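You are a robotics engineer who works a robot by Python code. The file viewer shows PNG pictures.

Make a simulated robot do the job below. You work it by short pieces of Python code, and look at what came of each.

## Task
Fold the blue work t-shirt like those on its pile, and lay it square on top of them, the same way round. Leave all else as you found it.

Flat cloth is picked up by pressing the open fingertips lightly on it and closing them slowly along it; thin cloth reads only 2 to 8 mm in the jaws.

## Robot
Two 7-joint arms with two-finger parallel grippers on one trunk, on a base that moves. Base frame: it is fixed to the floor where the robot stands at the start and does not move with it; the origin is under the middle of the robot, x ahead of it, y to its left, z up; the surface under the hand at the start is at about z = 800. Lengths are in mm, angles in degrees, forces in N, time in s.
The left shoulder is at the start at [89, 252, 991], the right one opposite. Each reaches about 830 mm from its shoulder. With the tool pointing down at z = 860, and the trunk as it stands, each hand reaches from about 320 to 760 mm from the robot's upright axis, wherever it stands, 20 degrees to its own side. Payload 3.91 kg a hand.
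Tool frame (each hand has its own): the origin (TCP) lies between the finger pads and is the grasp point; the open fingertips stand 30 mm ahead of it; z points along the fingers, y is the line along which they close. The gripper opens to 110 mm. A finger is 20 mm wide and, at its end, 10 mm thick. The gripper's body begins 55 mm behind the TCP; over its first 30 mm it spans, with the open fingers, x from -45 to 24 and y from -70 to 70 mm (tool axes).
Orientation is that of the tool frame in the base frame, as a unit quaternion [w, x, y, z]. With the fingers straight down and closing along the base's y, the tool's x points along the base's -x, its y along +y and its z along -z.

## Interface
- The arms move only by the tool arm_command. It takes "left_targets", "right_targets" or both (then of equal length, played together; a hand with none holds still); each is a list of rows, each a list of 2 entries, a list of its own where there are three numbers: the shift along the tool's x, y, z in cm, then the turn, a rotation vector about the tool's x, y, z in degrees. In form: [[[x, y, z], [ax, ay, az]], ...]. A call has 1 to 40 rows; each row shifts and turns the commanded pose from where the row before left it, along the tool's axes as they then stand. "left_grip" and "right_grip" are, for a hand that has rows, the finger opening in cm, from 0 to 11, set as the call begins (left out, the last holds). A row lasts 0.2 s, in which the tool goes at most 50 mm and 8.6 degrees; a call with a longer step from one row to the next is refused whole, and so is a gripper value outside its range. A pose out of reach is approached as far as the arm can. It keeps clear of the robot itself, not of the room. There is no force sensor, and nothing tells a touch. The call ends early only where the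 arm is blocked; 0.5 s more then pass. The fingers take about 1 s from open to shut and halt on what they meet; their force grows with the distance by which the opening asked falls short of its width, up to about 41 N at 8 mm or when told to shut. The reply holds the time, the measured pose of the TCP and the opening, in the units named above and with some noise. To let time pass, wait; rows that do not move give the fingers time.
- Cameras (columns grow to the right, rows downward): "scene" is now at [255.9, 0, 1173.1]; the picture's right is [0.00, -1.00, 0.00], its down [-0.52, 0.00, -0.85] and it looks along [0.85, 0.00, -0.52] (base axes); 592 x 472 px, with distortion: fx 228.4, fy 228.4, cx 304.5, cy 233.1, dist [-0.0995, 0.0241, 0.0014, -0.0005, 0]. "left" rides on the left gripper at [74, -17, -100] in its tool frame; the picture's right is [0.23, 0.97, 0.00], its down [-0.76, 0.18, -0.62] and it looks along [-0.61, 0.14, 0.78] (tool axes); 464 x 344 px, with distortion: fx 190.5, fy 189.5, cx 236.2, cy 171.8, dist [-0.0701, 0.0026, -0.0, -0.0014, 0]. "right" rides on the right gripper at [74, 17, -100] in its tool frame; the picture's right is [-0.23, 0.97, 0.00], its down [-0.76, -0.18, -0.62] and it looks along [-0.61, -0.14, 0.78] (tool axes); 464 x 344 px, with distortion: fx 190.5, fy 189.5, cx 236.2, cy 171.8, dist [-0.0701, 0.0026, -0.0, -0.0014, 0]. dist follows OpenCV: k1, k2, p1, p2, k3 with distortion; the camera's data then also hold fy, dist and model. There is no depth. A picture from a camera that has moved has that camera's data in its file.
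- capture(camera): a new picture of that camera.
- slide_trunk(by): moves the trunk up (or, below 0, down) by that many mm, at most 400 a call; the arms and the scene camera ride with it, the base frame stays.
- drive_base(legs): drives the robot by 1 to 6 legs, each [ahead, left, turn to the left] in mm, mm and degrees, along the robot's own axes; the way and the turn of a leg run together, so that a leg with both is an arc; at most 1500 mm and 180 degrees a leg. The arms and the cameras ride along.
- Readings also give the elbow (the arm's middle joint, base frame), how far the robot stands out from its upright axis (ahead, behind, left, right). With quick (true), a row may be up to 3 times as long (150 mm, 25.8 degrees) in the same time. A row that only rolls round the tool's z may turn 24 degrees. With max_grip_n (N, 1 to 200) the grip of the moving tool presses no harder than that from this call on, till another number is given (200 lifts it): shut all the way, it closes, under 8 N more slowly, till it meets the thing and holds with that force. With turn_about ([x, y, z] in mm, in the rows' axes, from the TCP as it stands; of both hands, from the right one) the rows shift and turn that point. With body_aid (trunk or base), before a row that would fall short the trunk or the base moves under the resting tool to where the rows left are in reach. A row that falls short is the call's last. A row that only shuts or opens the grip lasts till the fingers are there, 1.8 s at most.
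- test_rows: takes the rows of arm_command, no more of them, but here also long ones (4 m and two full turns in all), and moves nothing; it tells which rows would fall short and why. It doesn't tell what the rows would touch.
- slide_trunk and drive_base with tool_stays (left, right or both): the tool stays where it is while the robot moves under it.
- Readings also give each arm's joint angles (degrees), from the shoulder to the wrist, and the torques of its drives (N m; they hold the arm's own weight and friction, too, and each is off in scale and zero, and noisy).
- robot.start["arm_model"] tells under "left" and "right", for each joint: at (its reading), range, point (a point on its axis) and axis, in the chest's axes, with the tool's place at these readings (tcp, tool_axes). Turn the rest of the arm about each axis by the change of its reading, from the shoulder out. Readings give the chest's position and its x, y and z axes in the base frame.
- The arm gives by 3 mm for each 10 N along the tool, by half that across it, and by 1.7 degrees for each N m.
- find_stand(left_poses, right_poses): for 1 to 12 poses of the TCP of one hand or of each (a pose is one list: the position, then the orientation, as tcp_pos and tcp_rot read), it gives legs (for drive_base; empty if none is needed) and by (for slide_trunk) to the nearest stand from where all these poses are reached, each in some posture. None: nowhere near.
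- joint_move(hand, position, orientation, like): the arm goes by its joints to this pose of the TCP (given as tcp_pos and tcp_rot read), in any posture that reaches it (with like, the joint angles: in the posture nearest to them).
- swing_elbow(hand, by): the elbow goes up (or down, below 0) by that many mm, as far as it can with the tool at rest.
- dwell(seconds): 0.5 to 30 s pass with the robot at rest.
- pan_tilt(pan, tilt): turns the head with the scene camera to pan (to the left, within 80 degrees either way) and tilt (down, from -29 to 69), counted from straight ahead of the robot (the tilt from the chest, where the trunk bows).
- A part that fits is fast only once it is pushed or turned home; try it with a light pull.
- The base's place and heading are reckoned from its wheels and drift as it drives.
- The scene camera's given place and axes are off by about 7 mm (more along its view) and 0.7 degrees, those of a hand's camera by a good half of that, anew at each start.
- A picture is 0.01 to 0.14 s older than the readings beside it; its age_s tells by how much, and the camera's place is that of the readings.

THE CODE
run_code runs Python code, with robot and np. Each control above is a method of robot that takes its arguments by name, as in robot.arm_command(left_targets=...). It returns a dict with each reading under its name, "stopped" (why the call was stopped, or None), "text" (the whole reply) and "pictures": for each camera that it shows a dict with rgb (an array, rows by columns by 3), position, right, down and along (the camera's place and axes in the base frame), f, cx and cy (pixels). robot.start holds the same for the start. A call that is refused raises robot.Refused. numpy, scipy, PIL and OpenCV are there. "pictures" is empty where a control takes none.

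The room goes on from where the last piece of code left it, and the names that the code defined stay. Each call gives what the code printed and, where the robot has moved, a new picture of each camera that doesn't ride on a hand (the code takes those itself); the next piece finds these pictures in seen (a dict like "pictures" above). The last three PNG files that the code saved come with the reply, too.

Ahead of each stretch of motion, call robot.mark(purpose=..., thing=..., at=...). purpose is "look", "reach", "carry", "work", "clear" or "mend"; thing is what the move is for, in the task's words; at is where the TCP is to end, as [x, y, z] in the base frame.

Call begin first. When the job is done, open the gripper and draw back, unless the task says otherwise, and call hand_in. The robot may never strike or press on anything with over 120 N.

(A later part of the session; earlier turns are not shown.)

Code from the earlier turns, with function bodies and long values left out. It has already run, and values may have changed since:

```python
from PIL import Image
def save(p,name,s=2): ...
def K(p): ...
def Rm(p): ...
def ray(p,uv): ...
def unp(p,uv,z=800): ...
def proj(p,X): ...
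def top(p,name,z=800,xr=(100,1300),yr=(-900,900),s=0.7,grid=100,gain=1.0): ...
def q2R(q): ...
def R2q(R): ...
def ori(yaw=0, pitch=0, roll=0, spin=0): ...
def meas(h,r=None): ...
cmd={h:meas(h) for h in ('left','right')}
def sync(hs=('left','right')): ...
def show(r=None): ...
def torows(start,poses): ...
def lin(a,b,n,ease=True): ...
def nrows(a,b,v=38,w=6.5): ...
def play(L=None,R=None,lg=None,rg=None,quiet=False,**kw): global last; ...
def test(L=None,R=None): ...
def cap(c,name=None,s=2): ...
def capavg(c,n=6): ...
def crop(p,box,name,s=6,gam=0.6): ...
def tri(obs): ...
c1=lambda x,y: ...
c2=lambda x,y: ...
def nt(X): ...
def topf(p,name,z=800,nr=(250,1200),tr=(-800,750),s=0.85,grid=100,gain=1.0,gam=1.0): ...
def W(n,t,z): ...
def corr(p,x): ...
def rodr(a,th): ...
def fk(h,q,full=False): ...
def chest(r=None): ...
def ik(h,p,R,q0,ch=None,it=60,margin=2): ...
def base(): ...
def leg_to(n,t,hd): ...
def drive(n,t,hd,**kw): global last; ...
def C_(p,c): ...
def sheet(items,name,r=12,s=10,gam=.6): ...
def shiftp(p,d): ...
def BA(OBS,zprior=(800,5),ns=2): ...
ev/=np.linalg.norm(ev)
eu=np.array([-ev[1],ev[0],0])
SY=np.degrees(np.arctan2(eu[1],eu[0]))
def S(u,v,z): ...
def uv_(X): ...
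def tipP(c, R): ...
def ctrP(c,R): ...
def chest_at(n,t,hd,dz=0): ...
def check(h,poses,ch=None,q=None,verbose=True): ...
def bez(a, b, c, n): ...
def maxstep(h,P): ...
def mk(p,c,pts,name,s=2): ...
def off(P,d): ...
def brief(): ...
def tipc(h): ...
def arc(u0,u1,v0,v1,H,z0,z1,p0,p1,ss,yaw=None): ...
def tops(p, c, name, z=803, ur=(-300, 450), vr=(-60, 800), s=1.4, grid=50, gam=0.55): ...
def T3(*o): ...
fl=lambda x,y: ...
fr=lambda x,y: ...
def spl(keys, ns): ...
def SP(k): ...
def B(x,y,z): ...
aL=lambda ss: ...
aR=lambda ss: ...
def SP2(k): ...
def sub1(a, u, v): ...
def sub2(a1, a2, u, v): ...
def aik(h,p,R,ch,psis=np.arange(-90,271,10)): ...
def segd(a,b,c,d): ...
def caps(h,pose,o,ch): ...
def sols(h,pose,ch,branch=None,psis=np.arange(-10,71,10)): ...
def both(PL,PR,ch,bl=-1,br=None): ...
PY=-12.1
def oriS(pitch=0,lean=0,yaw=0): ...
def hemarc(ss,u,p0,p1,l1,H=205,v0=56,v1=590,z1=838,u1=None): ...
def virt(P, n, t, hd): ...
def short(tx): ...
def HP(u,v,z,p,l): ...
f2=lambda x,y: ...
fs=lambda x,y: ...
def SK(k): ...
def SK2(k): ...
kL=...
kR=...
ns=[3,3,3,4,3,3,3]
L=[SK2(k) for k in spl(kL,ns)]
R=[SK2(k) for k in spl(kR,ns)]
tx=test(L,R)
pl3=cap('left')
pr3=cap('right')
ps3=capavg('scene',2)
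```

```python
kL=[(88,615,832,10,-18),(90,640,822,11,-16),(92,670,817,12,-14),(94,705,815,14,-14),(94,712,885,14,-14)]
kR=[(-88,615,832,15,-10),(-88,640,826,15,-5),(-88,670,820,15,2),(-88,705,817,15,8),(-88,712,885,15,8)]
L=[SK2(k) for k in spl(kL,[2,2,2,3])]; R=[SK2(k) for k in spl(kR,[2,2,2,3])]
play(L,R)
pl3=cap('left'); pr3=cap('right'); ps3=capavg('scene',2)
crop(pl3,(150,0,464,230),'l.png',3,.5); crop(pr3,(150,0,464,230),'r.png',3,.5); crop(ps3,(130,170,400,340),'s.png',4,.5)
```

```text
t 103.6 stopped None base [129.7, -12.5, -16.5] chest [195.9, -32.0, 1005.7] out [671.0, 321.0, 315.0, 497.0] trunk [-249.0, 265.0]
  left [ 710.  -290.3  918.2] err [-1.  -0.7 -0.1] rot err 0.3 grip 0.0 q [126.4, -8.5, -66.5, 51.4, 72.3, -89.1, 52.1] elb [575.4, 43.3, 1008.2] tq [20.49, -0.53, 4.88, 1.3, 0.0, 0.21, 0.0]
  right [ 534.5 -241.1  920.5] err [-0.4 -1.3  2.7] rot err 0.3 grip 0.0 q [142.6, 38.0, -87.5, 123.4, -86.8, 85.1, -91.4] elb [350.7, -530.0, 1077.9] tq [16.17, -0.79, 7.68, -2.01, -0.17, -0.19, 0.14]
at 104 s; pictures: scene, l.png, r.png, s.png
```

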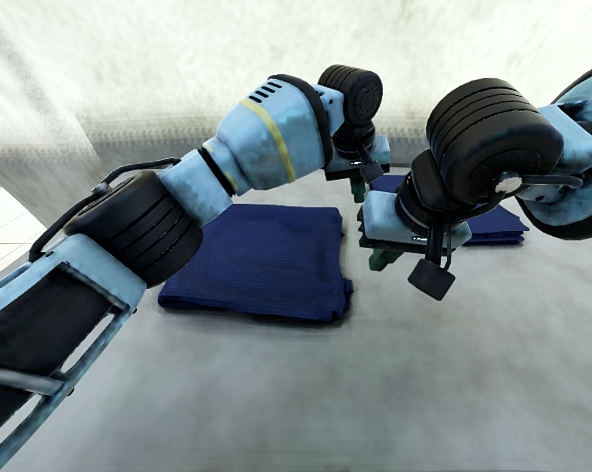

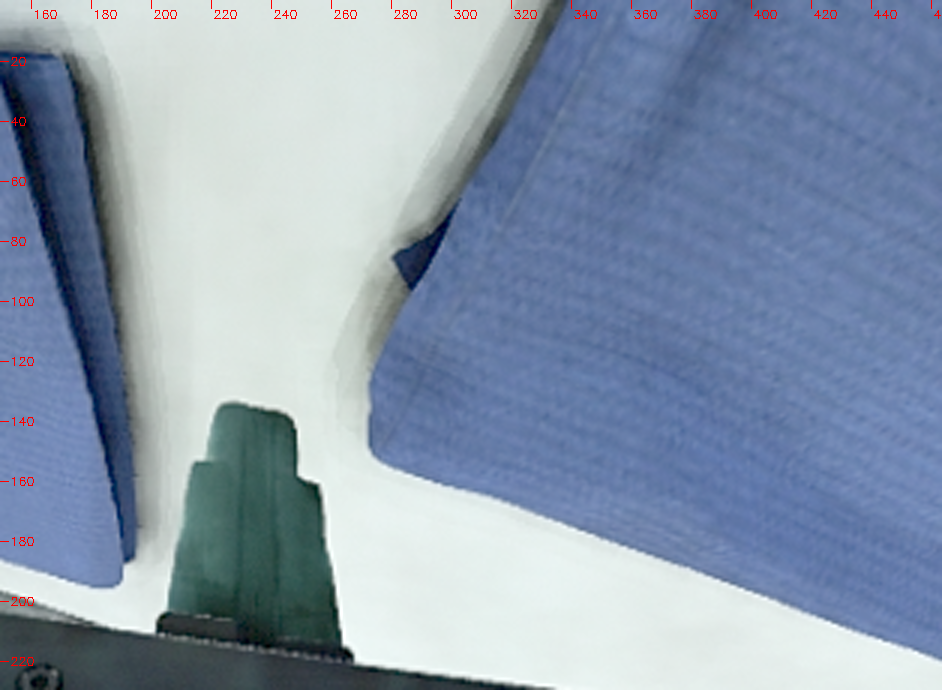

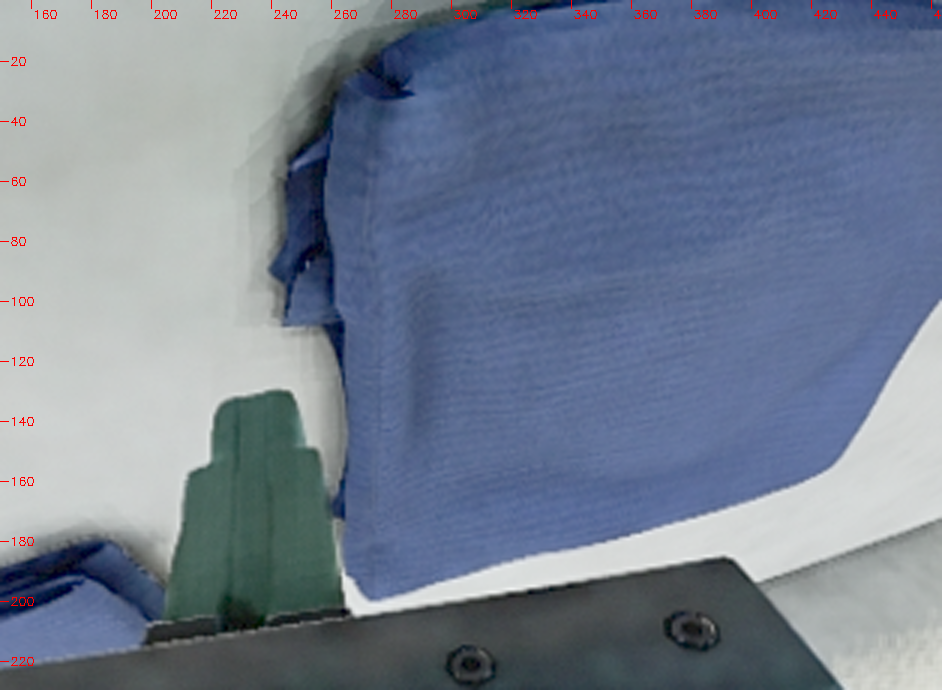

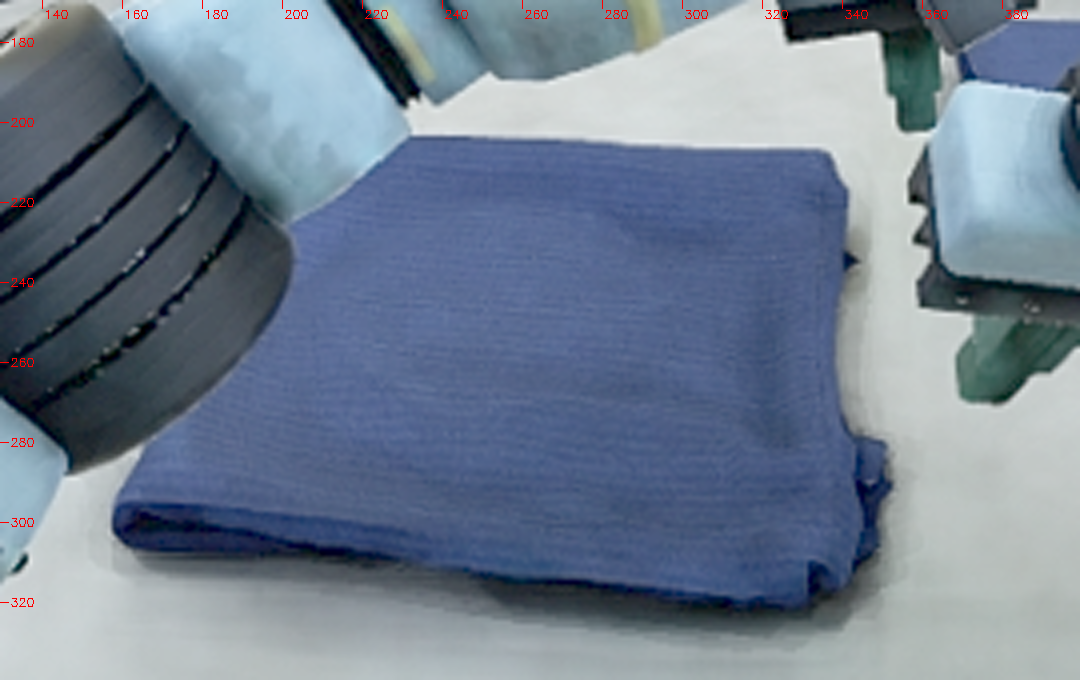

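```python
sc=C_(ps3,'scene'); lc=C_(pl3,'left'); rc=C_(pr3,'right')
f3=lambda x,y:(150+x/3-.5,y/3-.5)
print('far hem corner',T3((sc,fs(828,152)),(rc,f3(372,600)),(lc,f3(375,457))))
print('far hem bump',T3((sc,fs(848,195)),(lc,f3(370,385))))
print('collar F',T3((sc,fs(858,260)),(lc,f3(392,258))))
print('collar N',T3((sc,fs(893,485)),(rc,f3(268,270))))
print('flap corner',T3((sc,fs(887,440)),(rc,f3(283,326))))
print('notch N',T3((sc,fs(808,562)),(rc,f3(412,94))))
print('hem N',T3((sc,fs(845,585)),(rc,f3(342,80))))
tops(ps3,'scene','t.png',822,(-200,200),(300,750),2.4,25)
b_=tops(pr3,'right',None,822,(-200,200),(300,750),2.4,25); Image.fromarray(b_).save('t2.png')
a=tops(pl3,'left',None,822,(-50,200),(300,750),2.4,25); Image.fromarray(a).save('t1.png')
print(uv_(pr3['position']),uv_(pl3['position']),uv_(ps3['position']))
```

```text
far hem corner (array([135.9, 676.2, 835.3]), [0.6, 0.5, 0.6])
far hem bump (array([116.2, 687.8, 819.6]), [0.6, 0.6])
collar F (array([ 77.1, 693.7, 802.2]), [0.7, 0.7])
collar N (array([-75.6, 697.5, 801.9]), [0.7, 0.7])
flap corner (array([-52.7, 696.3, 805.2]), [0.6, 0.6])
notch N (array([-131.9,  654. ,  831.6]), [0.2, 0.2])
hem N (array([-135.8,  669.6,  821. ]), [0.5, 0.5])
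[[-191.7  714.   999.5]] [[-11.5 697.6 997.6]] [[-308.7  622.8 1159.1]]
at 104 s; pictures: t.png, t2.png, t1.png
```

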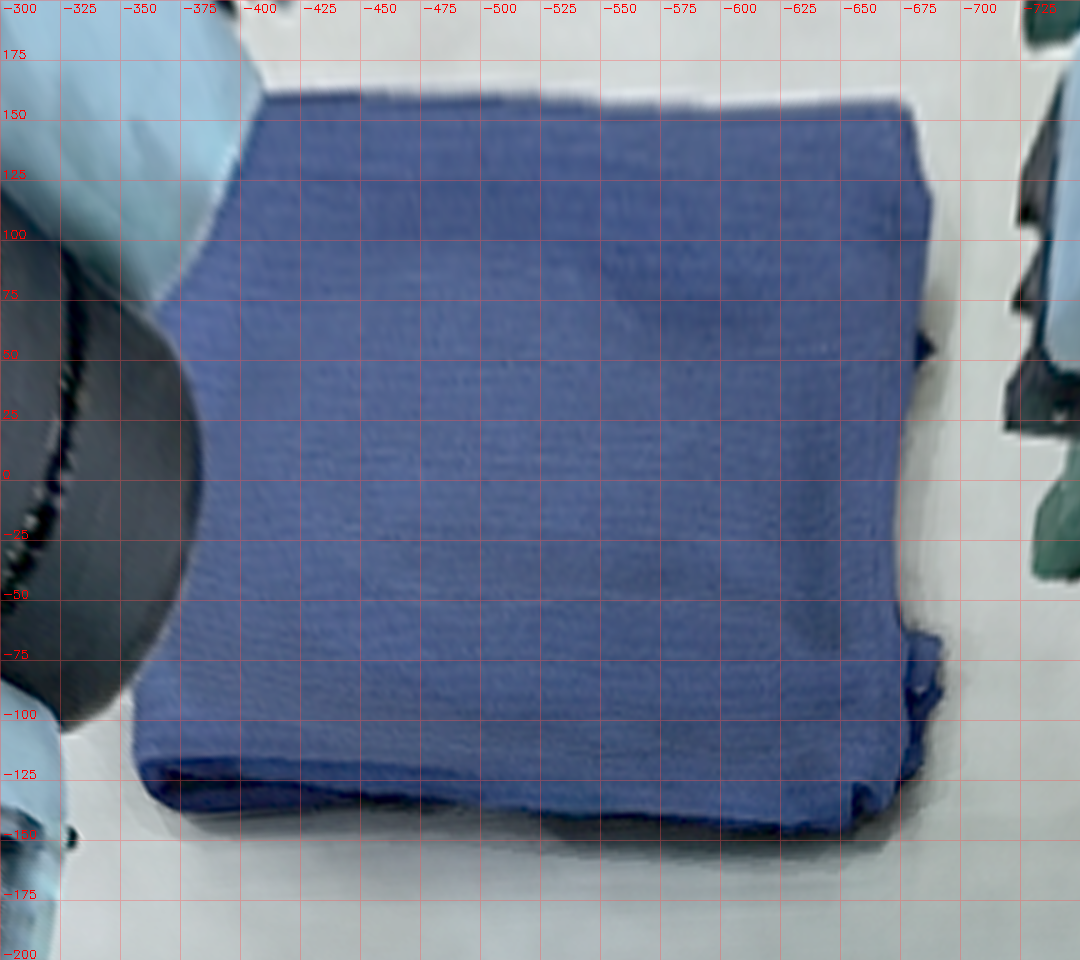

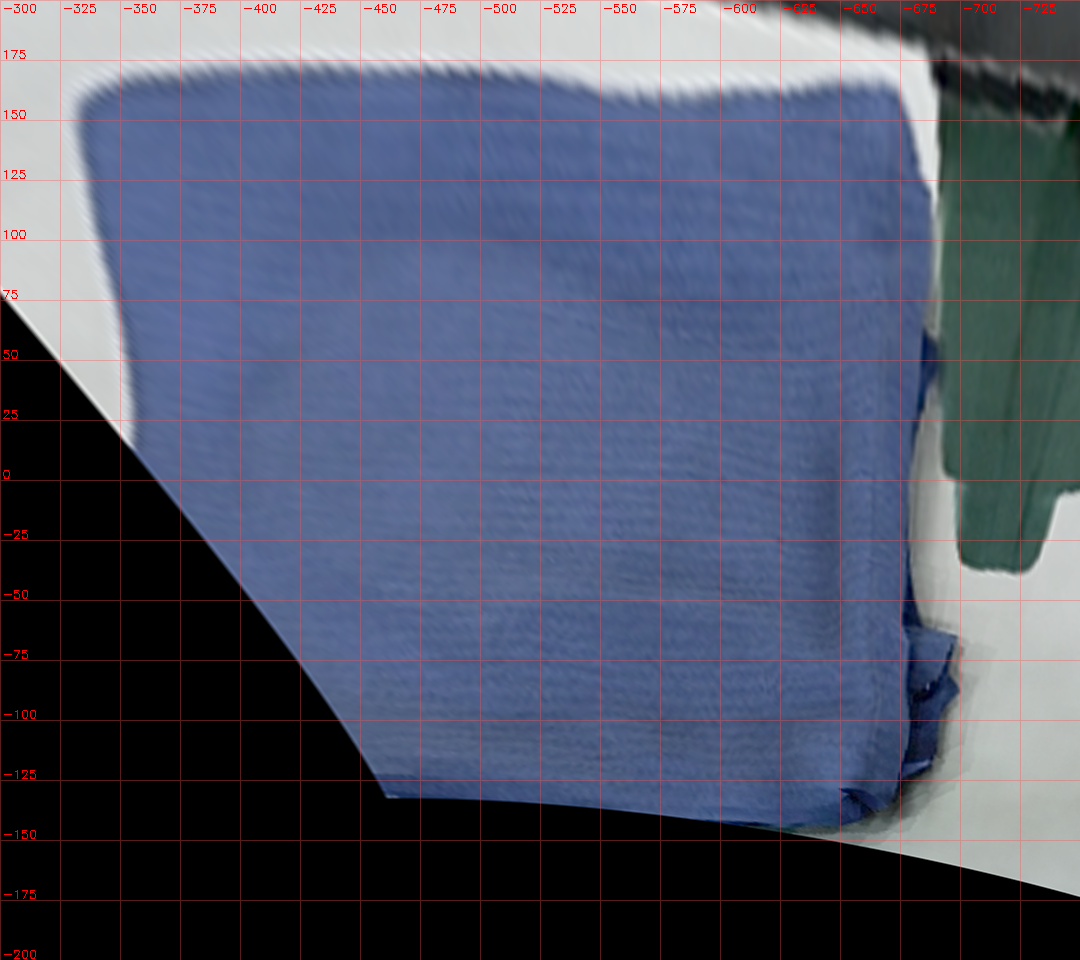

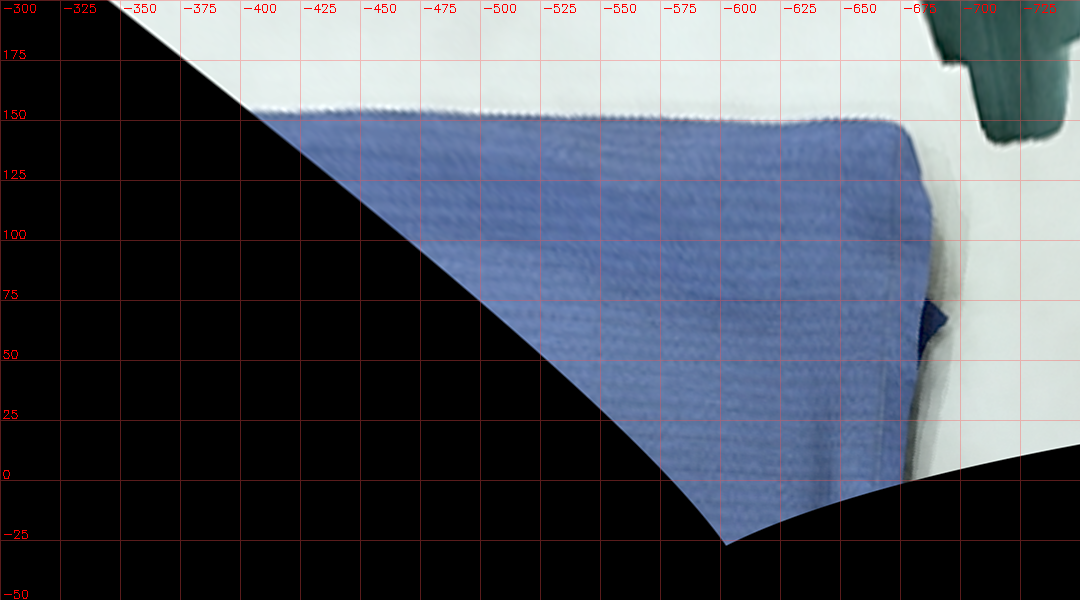

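```python
def oG(p,yaw=None): return ori(SY if yaw is None else yaw,p,0,-90)
A2=(200,115,-16.5); B2=(205,-330,-12.5)
pu=np.array([np.cos(np.radians(PY)),np.sin(np.radians(PY)),0]); pv=np.array([pu[1],-pu[0],0])
P0=W(711.4,-186.8,0)   # near corner of the pile's fold end, top shirt
def PP(a,b_,z): return P0+a*pu+b_*pv+[0,0,z]
def seq(v,b_):
    s=[virt(ctrP(S(125,v,880),oG(-5)),*A2),virt(ctrP(S(125,v,805),oG(-5)),*A2),virt(ctrP(S(100,v,806),oG(-5)),*A2),virt(ctrP(S(40,v,950),oG(5)),*A2),virt(ctrP(S(-100,v,1050),oG(25)),*A2),virt(ctrP(S(-60,v,1110),oG(45)),*A2),
       virt(ctrP(PP(265,b_,1110),oG(55,PY)),*B2),virt(ctrP(PP(265,b_,1075),oG(55,PY)),*B2),virt(ctrP(PP(110,b_,1000),oG(58,PY)),*B2),virt(ctrP(PP(40,b_,860),oG(62,PY)),*B2),virt(ctrP(PP(-15,b_,865),oG(58,PY)),*B2)]
    return s
sl=seq(388,35); sr=seq(605,252)
def chain(h,s,n=3):
    out=lin(cmd[h],s[0],6,False)
    for a,b_ in zip(s,s[1:]): out+=lin(a,b_,n,False)
    return out
print(test(chain('left',sl),chain('right',sr)))
ch=chest()
for i,(a,b_) in enumerate(zip(sl,sr)): print(i,both(a,b_,ch,-1,1))
```

```text
left hand would fall short: row 18, 19, 20, 21, 22 (row 18: the arm would meet the robot's body; short by 43.0 mm and 5.0 degrees; another posture of the arm reaches the last pose; with body_aid the robot looks for a place from which the rows are in reach)
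right hand would fall short: row 18, 19, 20, 21, 22, 36 (row 18: the arm would meet the robot's body; short by 58.0 mm and 6.0 degrees; the last pose is in reach with the trunk moved by 50.0 mm; with body_aid the robot looks for a place from which the rows are in reach)
0 (np.float64(22.9), 67, array([ 146.,   16., -108.,   63.,  116.,  -92.,  -49.]), array([ 146.,   14., -107.,   65.,  -64.,   91.,  -39.]))
1 (np.float64(30.0), 67, array([ 140.,   17., -110.,   67.,  112.,  -85.,  -47.]), array([ 140.,   15., -109.,   68.,  -68.,   84.,  -38.]))
2 (np.float64(28.6), 67, array([ 141.,   20., -110.,   75.,  111.,  -83.,  -43.]), array([ 141.,   18., -109.,   77.,  -68.,   83.,  -33.]))
3 (np.float64(18.5), 67, array([152.,  30., -94.,  94., 108., -94., -29.]), array([150.,  25., -92.,  94., -72.,  95., -17.]))
4 (np.float64(6.3), 67, array([ 154.,   36.,  -65.,  124.,  108., -109.,   -1.]), array([158.,  26., -70., 120., -72., 108.,  12.]))
5 (np.float64(2.1), 67, array([ 156.,   35.,  -62.,  125.,   90., -111.,   -6.]), array([168.,  27., -75., 120., -85., 106.,   6.]))
6 (np.float64(26.4), 67, array([143.,   7., -73.,  53.,  53., -77., -45.]), array([ 144.,   18.,  -75.,   62., -122.,   75.,  -47.]))
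7 (np.float64(30.1), 67, array([140.,   9., -73.,  60.,  50., -77., -41.]), array([ 140.,   21.,  -75.,   67., -125.,   74.,  -44.]))
8 (np.float64(23.7), 67, array([146.,  26., -91., 110.,  52., -85.,  -4.]), array([ 140.,   39.,  -83.,  116., -130.,   85.,  -13.]))
9 (np.float64(8.2), 67, array([ 158.,   14., -126.,  128.,   39.,  -80.,   39.]), array([ 155.,   34., -127.,  136., -151.,   79.,   29.]))
10 (-99, 'R')
at 104 s; pictures: scene
```

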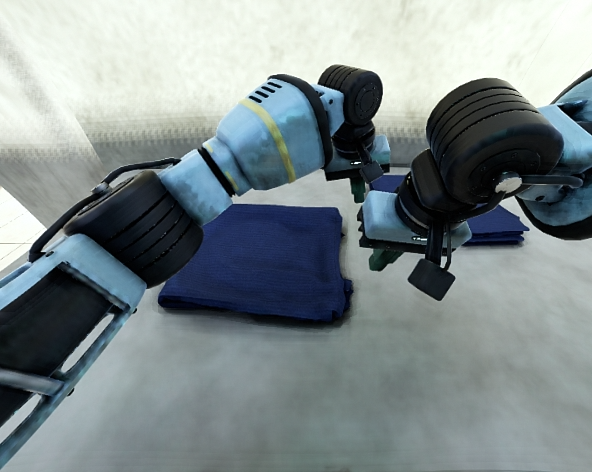

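```python
A2=(175,115,-16.5); B2=(185,-330,-12.5)
def seq(v,b_):
    s=[virt(ctrP(S(125,v,880),oG(-5)),*A2),virt(ctrP(S(125,v,805),oG(-5)),*A2),virt(ctrP(S(100,v,806),oG(-5)),*A2),virt(ctrP(S(60,v,930),oG(5)),*A2),virt(ctrP(S(10,v,1030),oG(22)),*A2),virt(ctrP(S(50,v,1115),oG(42)),*A2),
       virt(ctrP(PP(265,b_,1110),oG(55,PY)),*B2),virt(ctrP(PP(265,b_,1075),oG(55,PY)),*B2),virt(ctrP(PP(110,b_,1000),oG(58,PY)),*B2),virt(ctrP(PP(40,b_,860),oG(64,PY)),*B2),virt(ctrP(PP(-15,b_,865),oG(58,PY)),*B2)]
    return s
sl=seq(388,35); sr=seq(605,252)
print(test(chain('left',sl),chain('right',sr)))
for i,(a,b_) in enumerate(zip(sl,sr)): print(i,both(a,b_,ch,-1,1))
```

```text
every row is in reach
0 (np.float64(21.8), 67, array([ 148.,   10., -117.,   53.,  124.,  -90.,  -57.]), array([ 144.,   10., -107.,   55.,  -64.,   93.,  -45.]))
1 (np.float64(28.1), 67, array([ 138.,   13., -109.,   57.,  112.,  -87.,  -53.]), array([ 138.,   11., -109.,   59.,  -67.,   86.,  -43.]))
2 (np.float64(29.9), 67, array([ 140.,   17., -110.,   67.,  112.,  -85.,  -47.]), array([ 140.,   15., -109.,   68.,  -68.,   84.,  -38.]))
3 (np.float64(21.3), 67, array([148.,  26., -96.,  85., 105., -93., -35.]), array([147.,  22., -94.,  85., -75.,  94., -24.]))
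4 (np.float64(12.9), 67, array([ 151.,   32.,  -79.,  102.,   96., -101.,  -22.]), array([157.,  26., -86., 101., -81.,  98., -12.]))
5 (np.float64(9.4), 67, array([ 148.,   29.,  -65.,  101.,   75., -105.,  -27.]), array([ 153.,   23.,  -72.,   99., -103.,  106.,  -16.]))
6 (np.float64(25.5), 67, array([144.,   3., -73.,  44.,  54., -73., -49.]), array([ 144.,   15.,  -75.,   54., -122.,   72.,  -51.]))
7 (np.float64(28.6), 67, array([140.,   6., -74.,  51.,  51., -73., -44.]), array([ 140.,   18.,  -76.,   60., -124.,   71.,  -47.]))
8 (np.float64(25.9), 67, array([138.,  24., -82., 106.,  46., -89., -11.]), array([ 130.,   37.,  -72.,  112., -135.,   89.,  -21.]))
9 (np.float64(10.4), 67, array([ 113.,   26.,  -84.,  125.,   16., -100.,   -3.]), array([ 153.,   34., -127.,  133., -154.,   77.,   28.]))
10 (np.float64(2.8), 67, array([ 115.,   25.,  -83.,  133.,   25., -109.,    2.]), array([ 112.,   43.,  -79.,  141., -154.,  101.,   -4.]))
at 104 s; pictures: scene
```

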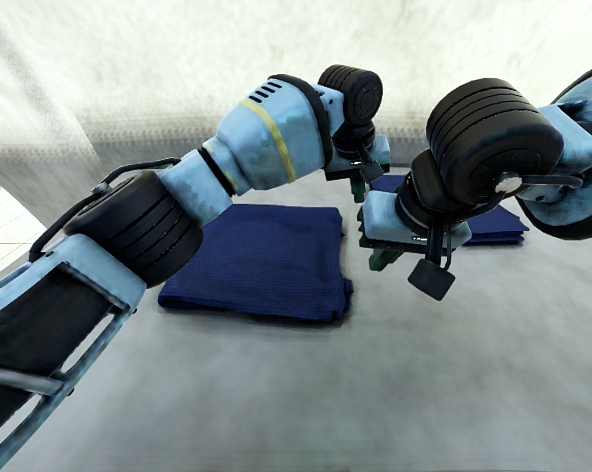

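```python
gL=ctrP(S(128,390,805),oG(-4.5)); gR=ctrP(S(122,603,805),oG(-4.5))
robot.mark(purpose="reach",thing="folded blue t-shirt, far side",at=[float(v) for v in gR[0].round()])
drive(178,115,-16.5); sync()
hL=off(gL,[0,0,60]); hR=off(gR,[0,0,60])
L=bez(cmd['left'],hL,hL[0]+[0,0,35]+ev*30,16); R=bez(cmd['right'],hR,(hR[0]+cmd['right'][0])/2+[0,0,20]+ev*20,16)
tx=test(L+[gL],R+[gR]); print(maxstep('left',L),maxstep('right',R),tx)
if tx.startswith('every'):
    play(L,R,6.2,6.6)
    pl3=cap('left','l.png'); pr3=cap('right','r.png'); ps3=capavg('scene',2)
    a=tops(pl3,'left',None,820,(20,220),(300,520),2.6,25); b_=tops(pr3,'right',None,820,(20,220),(520,740),2.6,25)
    Image.fromarray(np.hstack([a,b_])).save('t1.png')
```

```text
leg [50.7, 89.2, 0.0] took 1.7000000000000028 base nt [[172.9 112.9   0. ]] -16.4
t 105.3 stopped None base [198.2, 58.1, -16.4] chest [269.4, 38.7, 1005.3] out [671.0, 321.0, 315.0, 496.0] trunk [-253.0, 262.0]
  left [ 783.5 -218.   918.2] err [ 3.5 -0.1 -0.1] rot err 0.2 grip 0.0 q [126.4, -8.5, -66.5, 51.2, 72.3, -89.1, 52.0] elb [642.4, 112.6, 1010.7] tq [19.75, 0.38, 4.66, 1.48, 0.03, 0.21, -0.03]
  right [ 608.4 -169.3  920.1] err [ 4.6 -0.8  2.3] rot err 0.1 grip 0.0 q [142.6, 38.0, -87.6, 123.4, -86.9, 85.0, -91.3] elb [420.7, -457.3, 1076.3] tq [15.56, 0.15, 7.73, -1.73, -0.21, -0.33, 0.22]
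(np.float64(2.2), np.float64(7.7)) (np.float64(1.4), np.float64(7.9)) every row is in reach
t 108.9 stopped None base [198.4, 58.4, -16.4] chest [269.5, 38.8, 1005.1] out [719.0, 321.0, 370.0, 369.0] trunk [-253.0, 262.0]
  left [856.1  -7.2 894.9] err [-0.3 -0.2 -0. ] rot err 0.4 grip 62.0 q [128.3, 11.9, -74.9, 53.9, 85.3, -107.5, -50.9] elb [684.1, 222.5, 1014.9] tq [20.35, -0.21, 4.79, 0.34, 0.08, -0.13, 0.05]
  right [ 778.8 -204.3  894.7] err [-1.2  1.7 -0.2] rot err 0.2 grip 66.2 q [137.7, 13.0, -94.8, 59.9, -75.5, 96.7, -39.5] elb [513.0, -340.5, 1058.4] tq [22.55, 0.46, 7.04, -1.22, -0.01, -0.22, 0.13]
at 109 s; pictures: scene, l.png, r.png, t1.png
```

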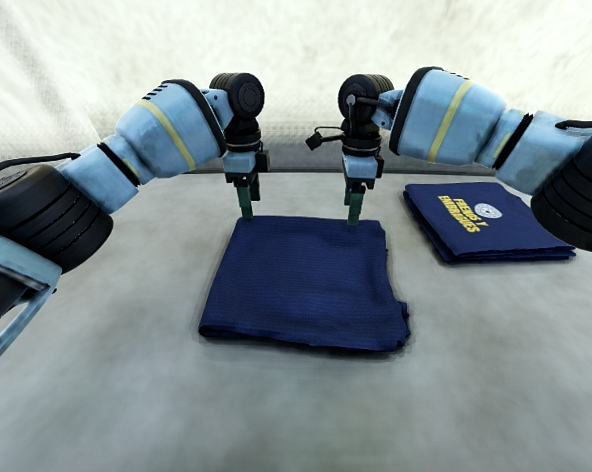

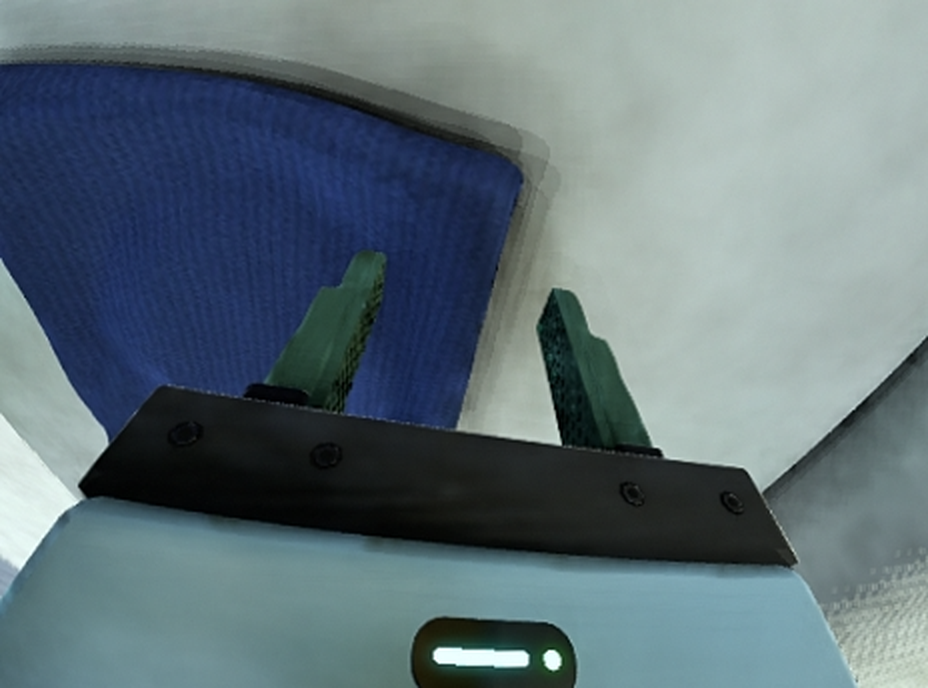

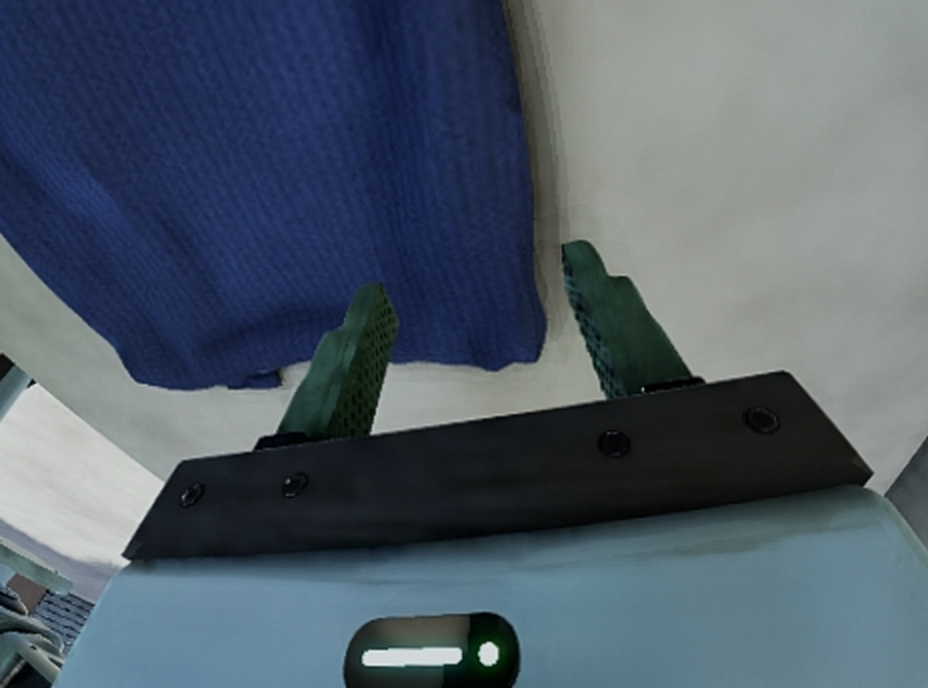

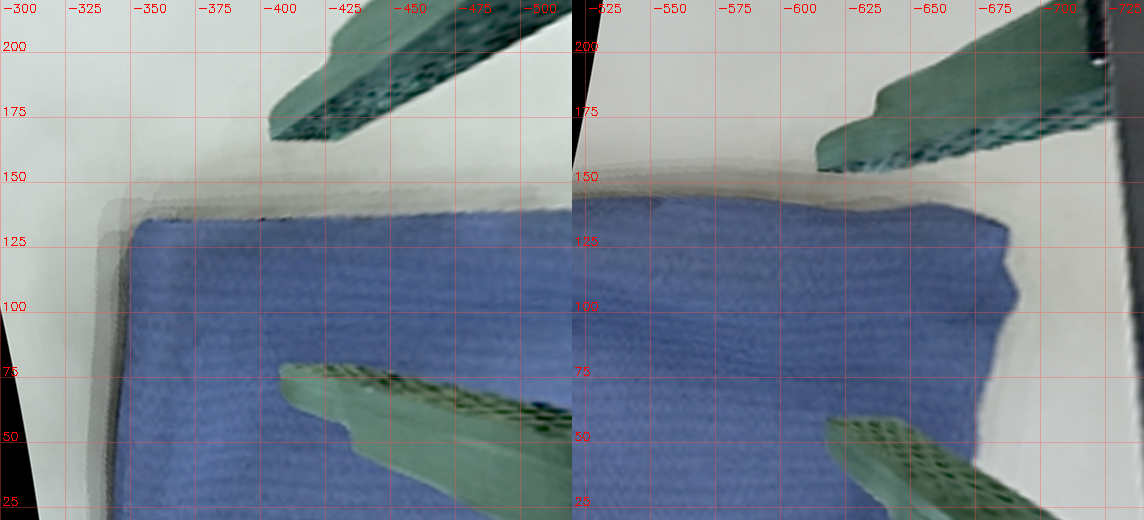

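```python
ps5=ps3
gL=ctrP(S(125,390,805),oG(-4.5)); gR=ctrP(S(121,603,805),oG(-4.5))
zs=(42,24,11,3,-1,-2.5)
play([off(gL,[0,0,z]) for z in zs],[off(gR,[0,0,z]) for z in zs],quiet=True); brief()
print(tipc('left'),tipc('right'))
pl3=cap('left'); pr3=cap('right')
crop(pl3,(110,20,370,220),'l.png',3,.5); crop(pr3,(110,20,370,220),'r.png',3,.5)
```

```text
t 110.6 | left z 835.2 err [-1.   0.5  2.8] grip 62.2 tq [17.77, -0.1, 3.9, 0.66, 0.14, -0.16] | right z 834.6 err [-0.9 -0.9  2.2] grip 66.2 tq [18.59, 0.27, 5.15, -0.09, -0.03, -0.24]
[123.7 389.8 805.3] [120.4 604.1 804.7]
at 111 s; pictures: scene, l.png, r.png
```

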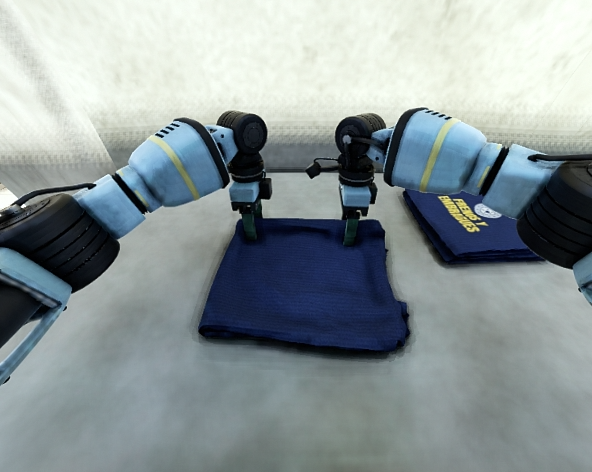

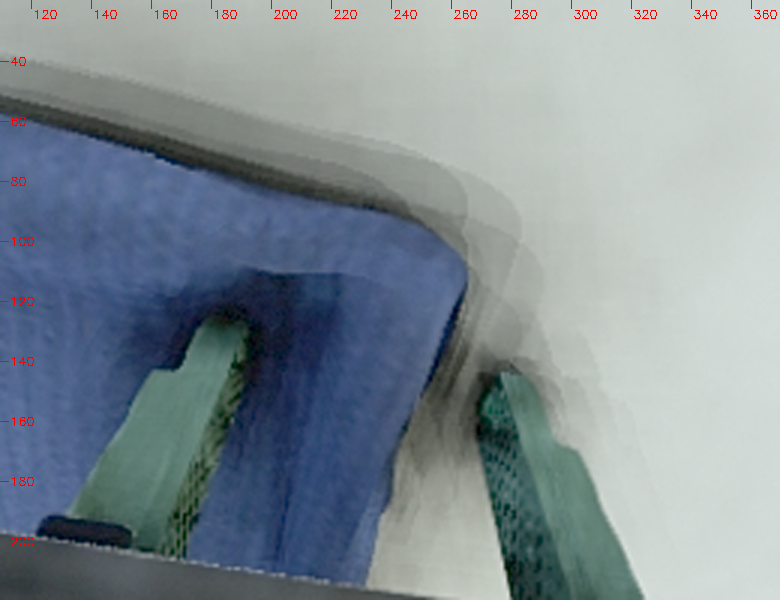

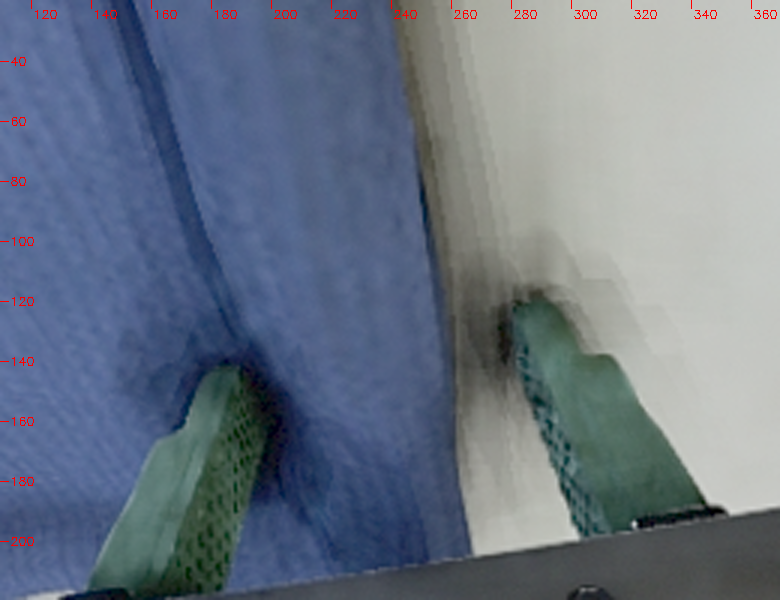

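```python
def inner(u,v,z,g,p):
    R=oG(p); yo=R.apply([0,1,0]); yo*=np.sign(yo@eu)
    return ctrP(S(u,v,z)+(g/2+5)*yo,R)
robot.mark(purpose="work",thing="folded blue t-shirt, grip the far side",at=[float(v) for v in inner(83,603,806,10,-10)[0].round()])
for g,p in ((49,-6),(36,-7.5),(23,-9)):
    play([inner(89,390,806,g,p)],[inner(83,603,806,g,p)],g/10,g/10,quiet=True); brief()
pl3=cap('left'); pr3=cap('right')
crop(pl3,(110,20,370,220),'l.png',3,.5); crop(pr3,(110,20,370,220),'r.png',3,.5)
```

```text
t 111.4 | left z 835.8 err [-0.6  1.   3. ] grip 49.1 tq [18.03, 1.25, 4.02, 0.68, -0.1, -0.07] | right z 836.3 err [-0.5  0.   3.5] grip 49.5 tq [19.07, 0.86, 5.65, -0.81, -0.28, -0.35]
t 112.2 | left z 837.0 err [-0.  -0.3  4.3] grip 36.4 tq [18.31, -0.4, 4.06, 0.48, -0.11, -0.04] | right z 836.3 err [ 0.6 -1.3  3.6] grip 34.9 tq [19.11, 0.5, 5.51, 0.15, -0.15, -0.29]
t 113.0 | left z 835.5 err [-1.   0.5  2.5] grip 22.0 tq [18.13, 1.27, 4.0, 0.35, -0.05, -0.19] | right z 834.6 err [ 0.5 -0.5  1.6] grip 21.6 tq [18.48, 0.2, 5.02, -0.7, -0.35, -0.25]
at 113 s; pictures: scene, l.png, r.png
```

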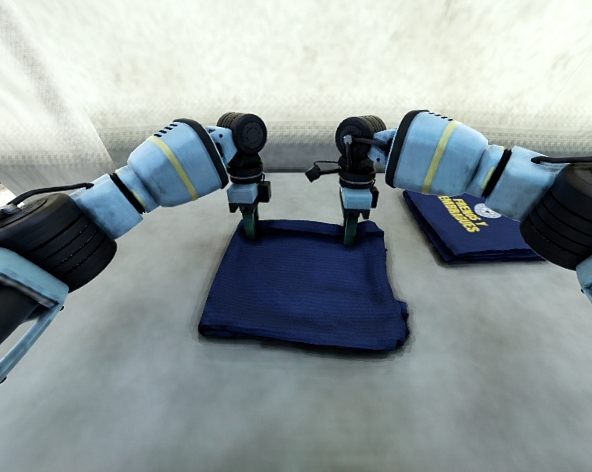

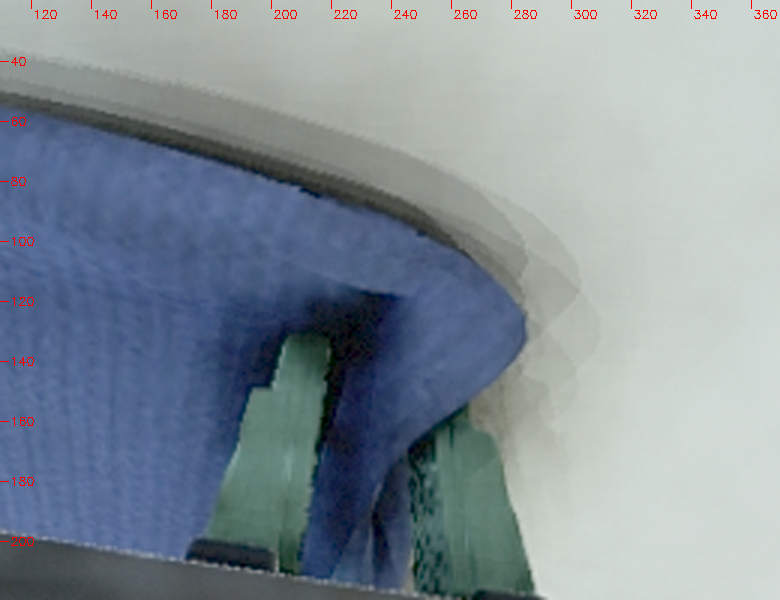

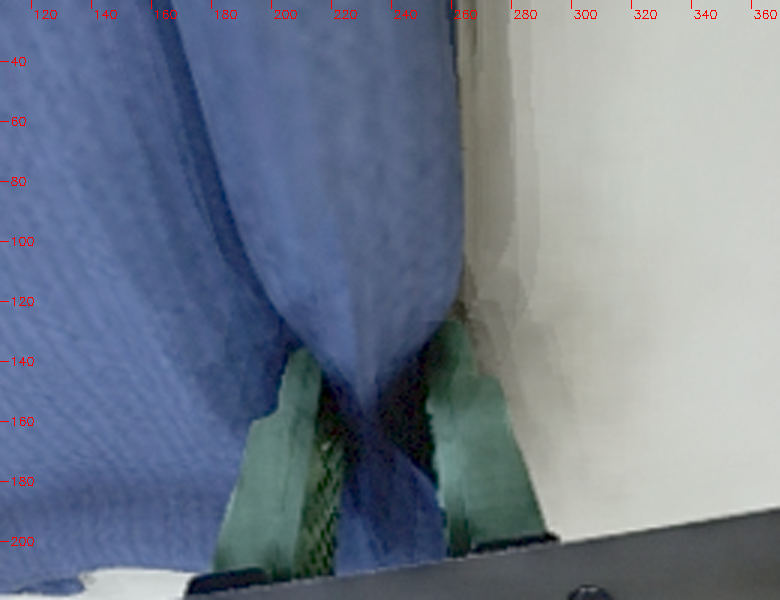

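```python
play([inner(89,390,806,11,-10)]*3,[inner(83,603,806,11,-10)]*3,0,0,quiet=True); brief()
print(tipc('left'),tipc('right'))
robot.mark(purpose="carry",thing="folded blue t-shirt",at=[float(v) for v in PP(20,252,875).round()])
tL=ctrP(S(80,390,885),oG(-2)); tR=ctrP(S(74,603,885),oG(-2))
play(lin(cmd['left'],tL,6),lin(cmd['right'],tR,6),quiet=True); brief()
pl3=cap('left'); pr3=cap('right'); ps3=capavg('scene',2)
crop(pl3,(0,0,464,230),'l.png',2,.5); crop(pr3,(0,0,464,230),'r.png',2,.5); crop(ps3,(170,150,440,370),'s.png',4,.5)
```

```text
t 113.9 | left z 837.5 err [-0.5  0.4  3.8] grip 7.4 tq [17.08, 0.18, 3.43, 0.22, -0.04, -0.27] | right z 836.5 err [-1.2 -0.5  2.8] grip 8.6 tq [18.01, 0.76, 4.52, -0.1, -0.18, 0.02]
[ 98.6 389.9 808. ] [ 92.6 603.8 806.9]
t 116.0 | left z 915.7 err [-0.4 -0.3  0.7] grip 6.6 tq [19.79, 1.62, 6.11, -0.78, -0.13, -0.16] | right z 915.1 err [-2.7 -1.8  0.1] grip 7.7 tq [21.5, 0.69, 7.92, -1.69, -0.01, 0.05]
at 116 s; pictures: scene, l.png, r.png, s.png
```

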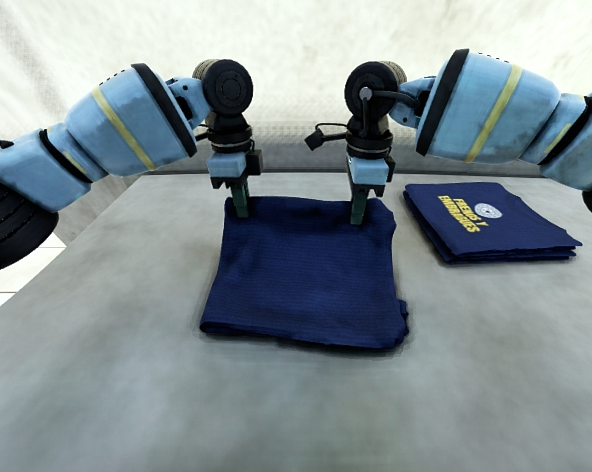

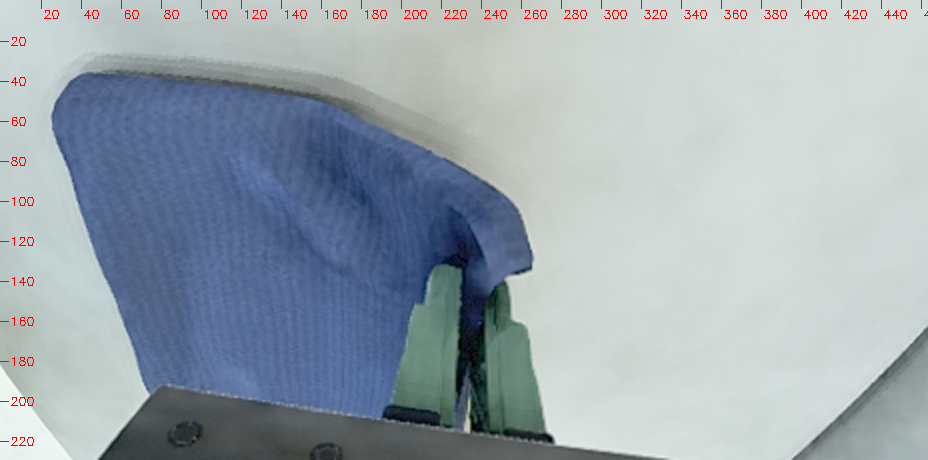

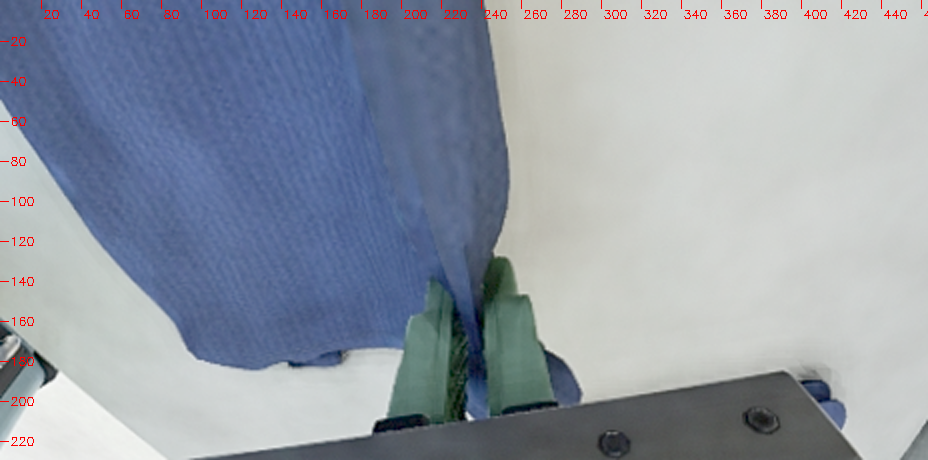

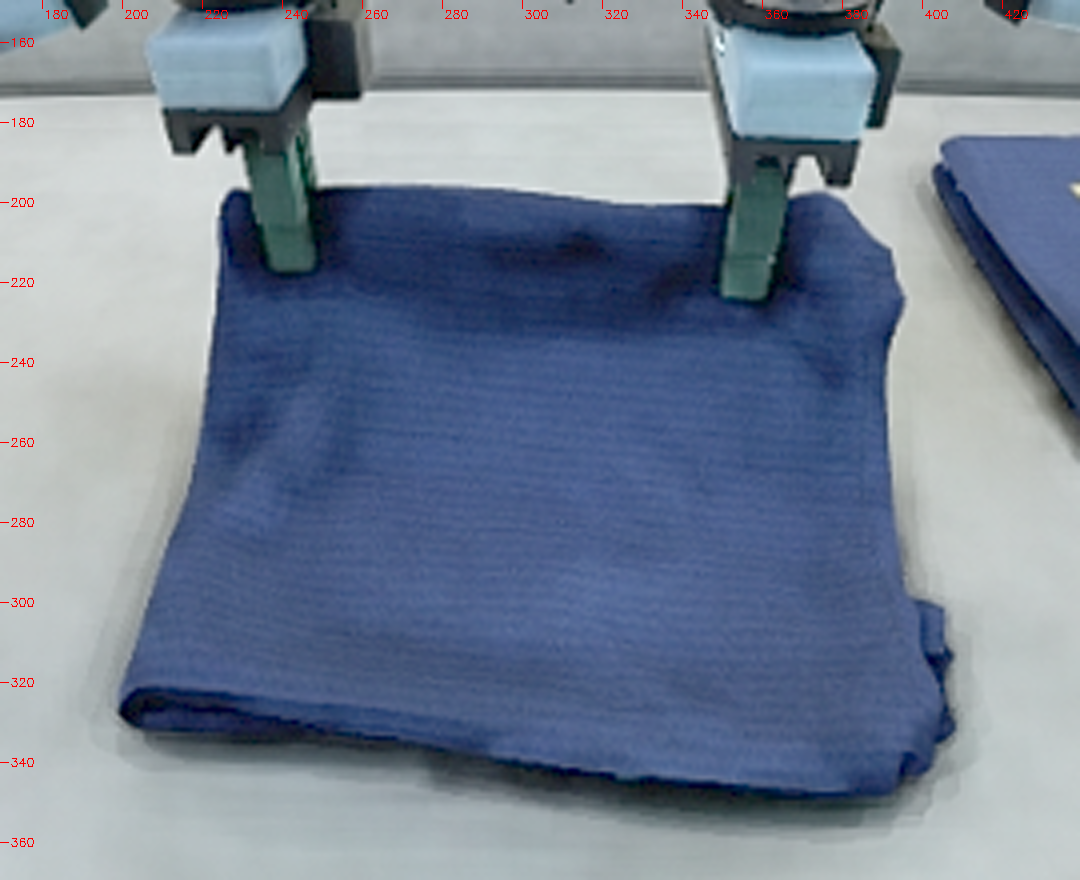

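```python
def GK(k,v): return ctrP(S(k[0],v,k[1]),oG(k[2]))
ks=spl([(0,885,-2),(-35,960,8),(-62,1030,20),(-45,1105,36)],[5,5,6])
L=[GK((80+k[0],k[1],k[2]),390) for k in ks]; R=[GK((74+k[0],k[1],k[2]),603) for k in ks]
tx=test(L,R); print(tx[:300])
if tx.startswith('every'):
    play(L,R)
    pl3=cap('left'); pr3=cap('right'); ps3=capavg('scene',2)
    crop(pl3,(0,0,464,230),'l.png',2,.5); crop(pr3,(0,0,464,230),'r.png',2,.5); crop(ps3,(130,40,470,330),'s.png',3,.5)
```

```text
every row is in reach
t 120.3 stopped None base [198.4, 58.4, -16.4] chest [268.5, 40.0, 1006.6] out [566.0, 321.0, 469.0, 430.0] trunk [-253.0, 262.0]
  left [ 749.8   29.7 1129.1] err [ 0.  -0.7 -0.2] rot err 0.4 grip 6.5 q [155.0, 30.8, -74.6, 99.4, 86.8, -101.1, -24.9] elb [645.0, 345.5, 1148.1] tq [14.67, -1.14, 5.3, -3.4, -0.67, 0.1, 0.0]
  right [ 673.7 -169.1 1128. ] err [ 0.2 -0.6 -1.3] rot err 0.2 grip 7.6 q [159.0, 24.5, -78.4, 98.9, -91.8, 102.3, -13.4] elb [436.6, -390.4, 1173.0] tq [16.04, 0.69, 7.03, -3.14, -0.68, -0.23, 0.31]
at 121 s; pictures: scene, l.png, r.png, s.png
```

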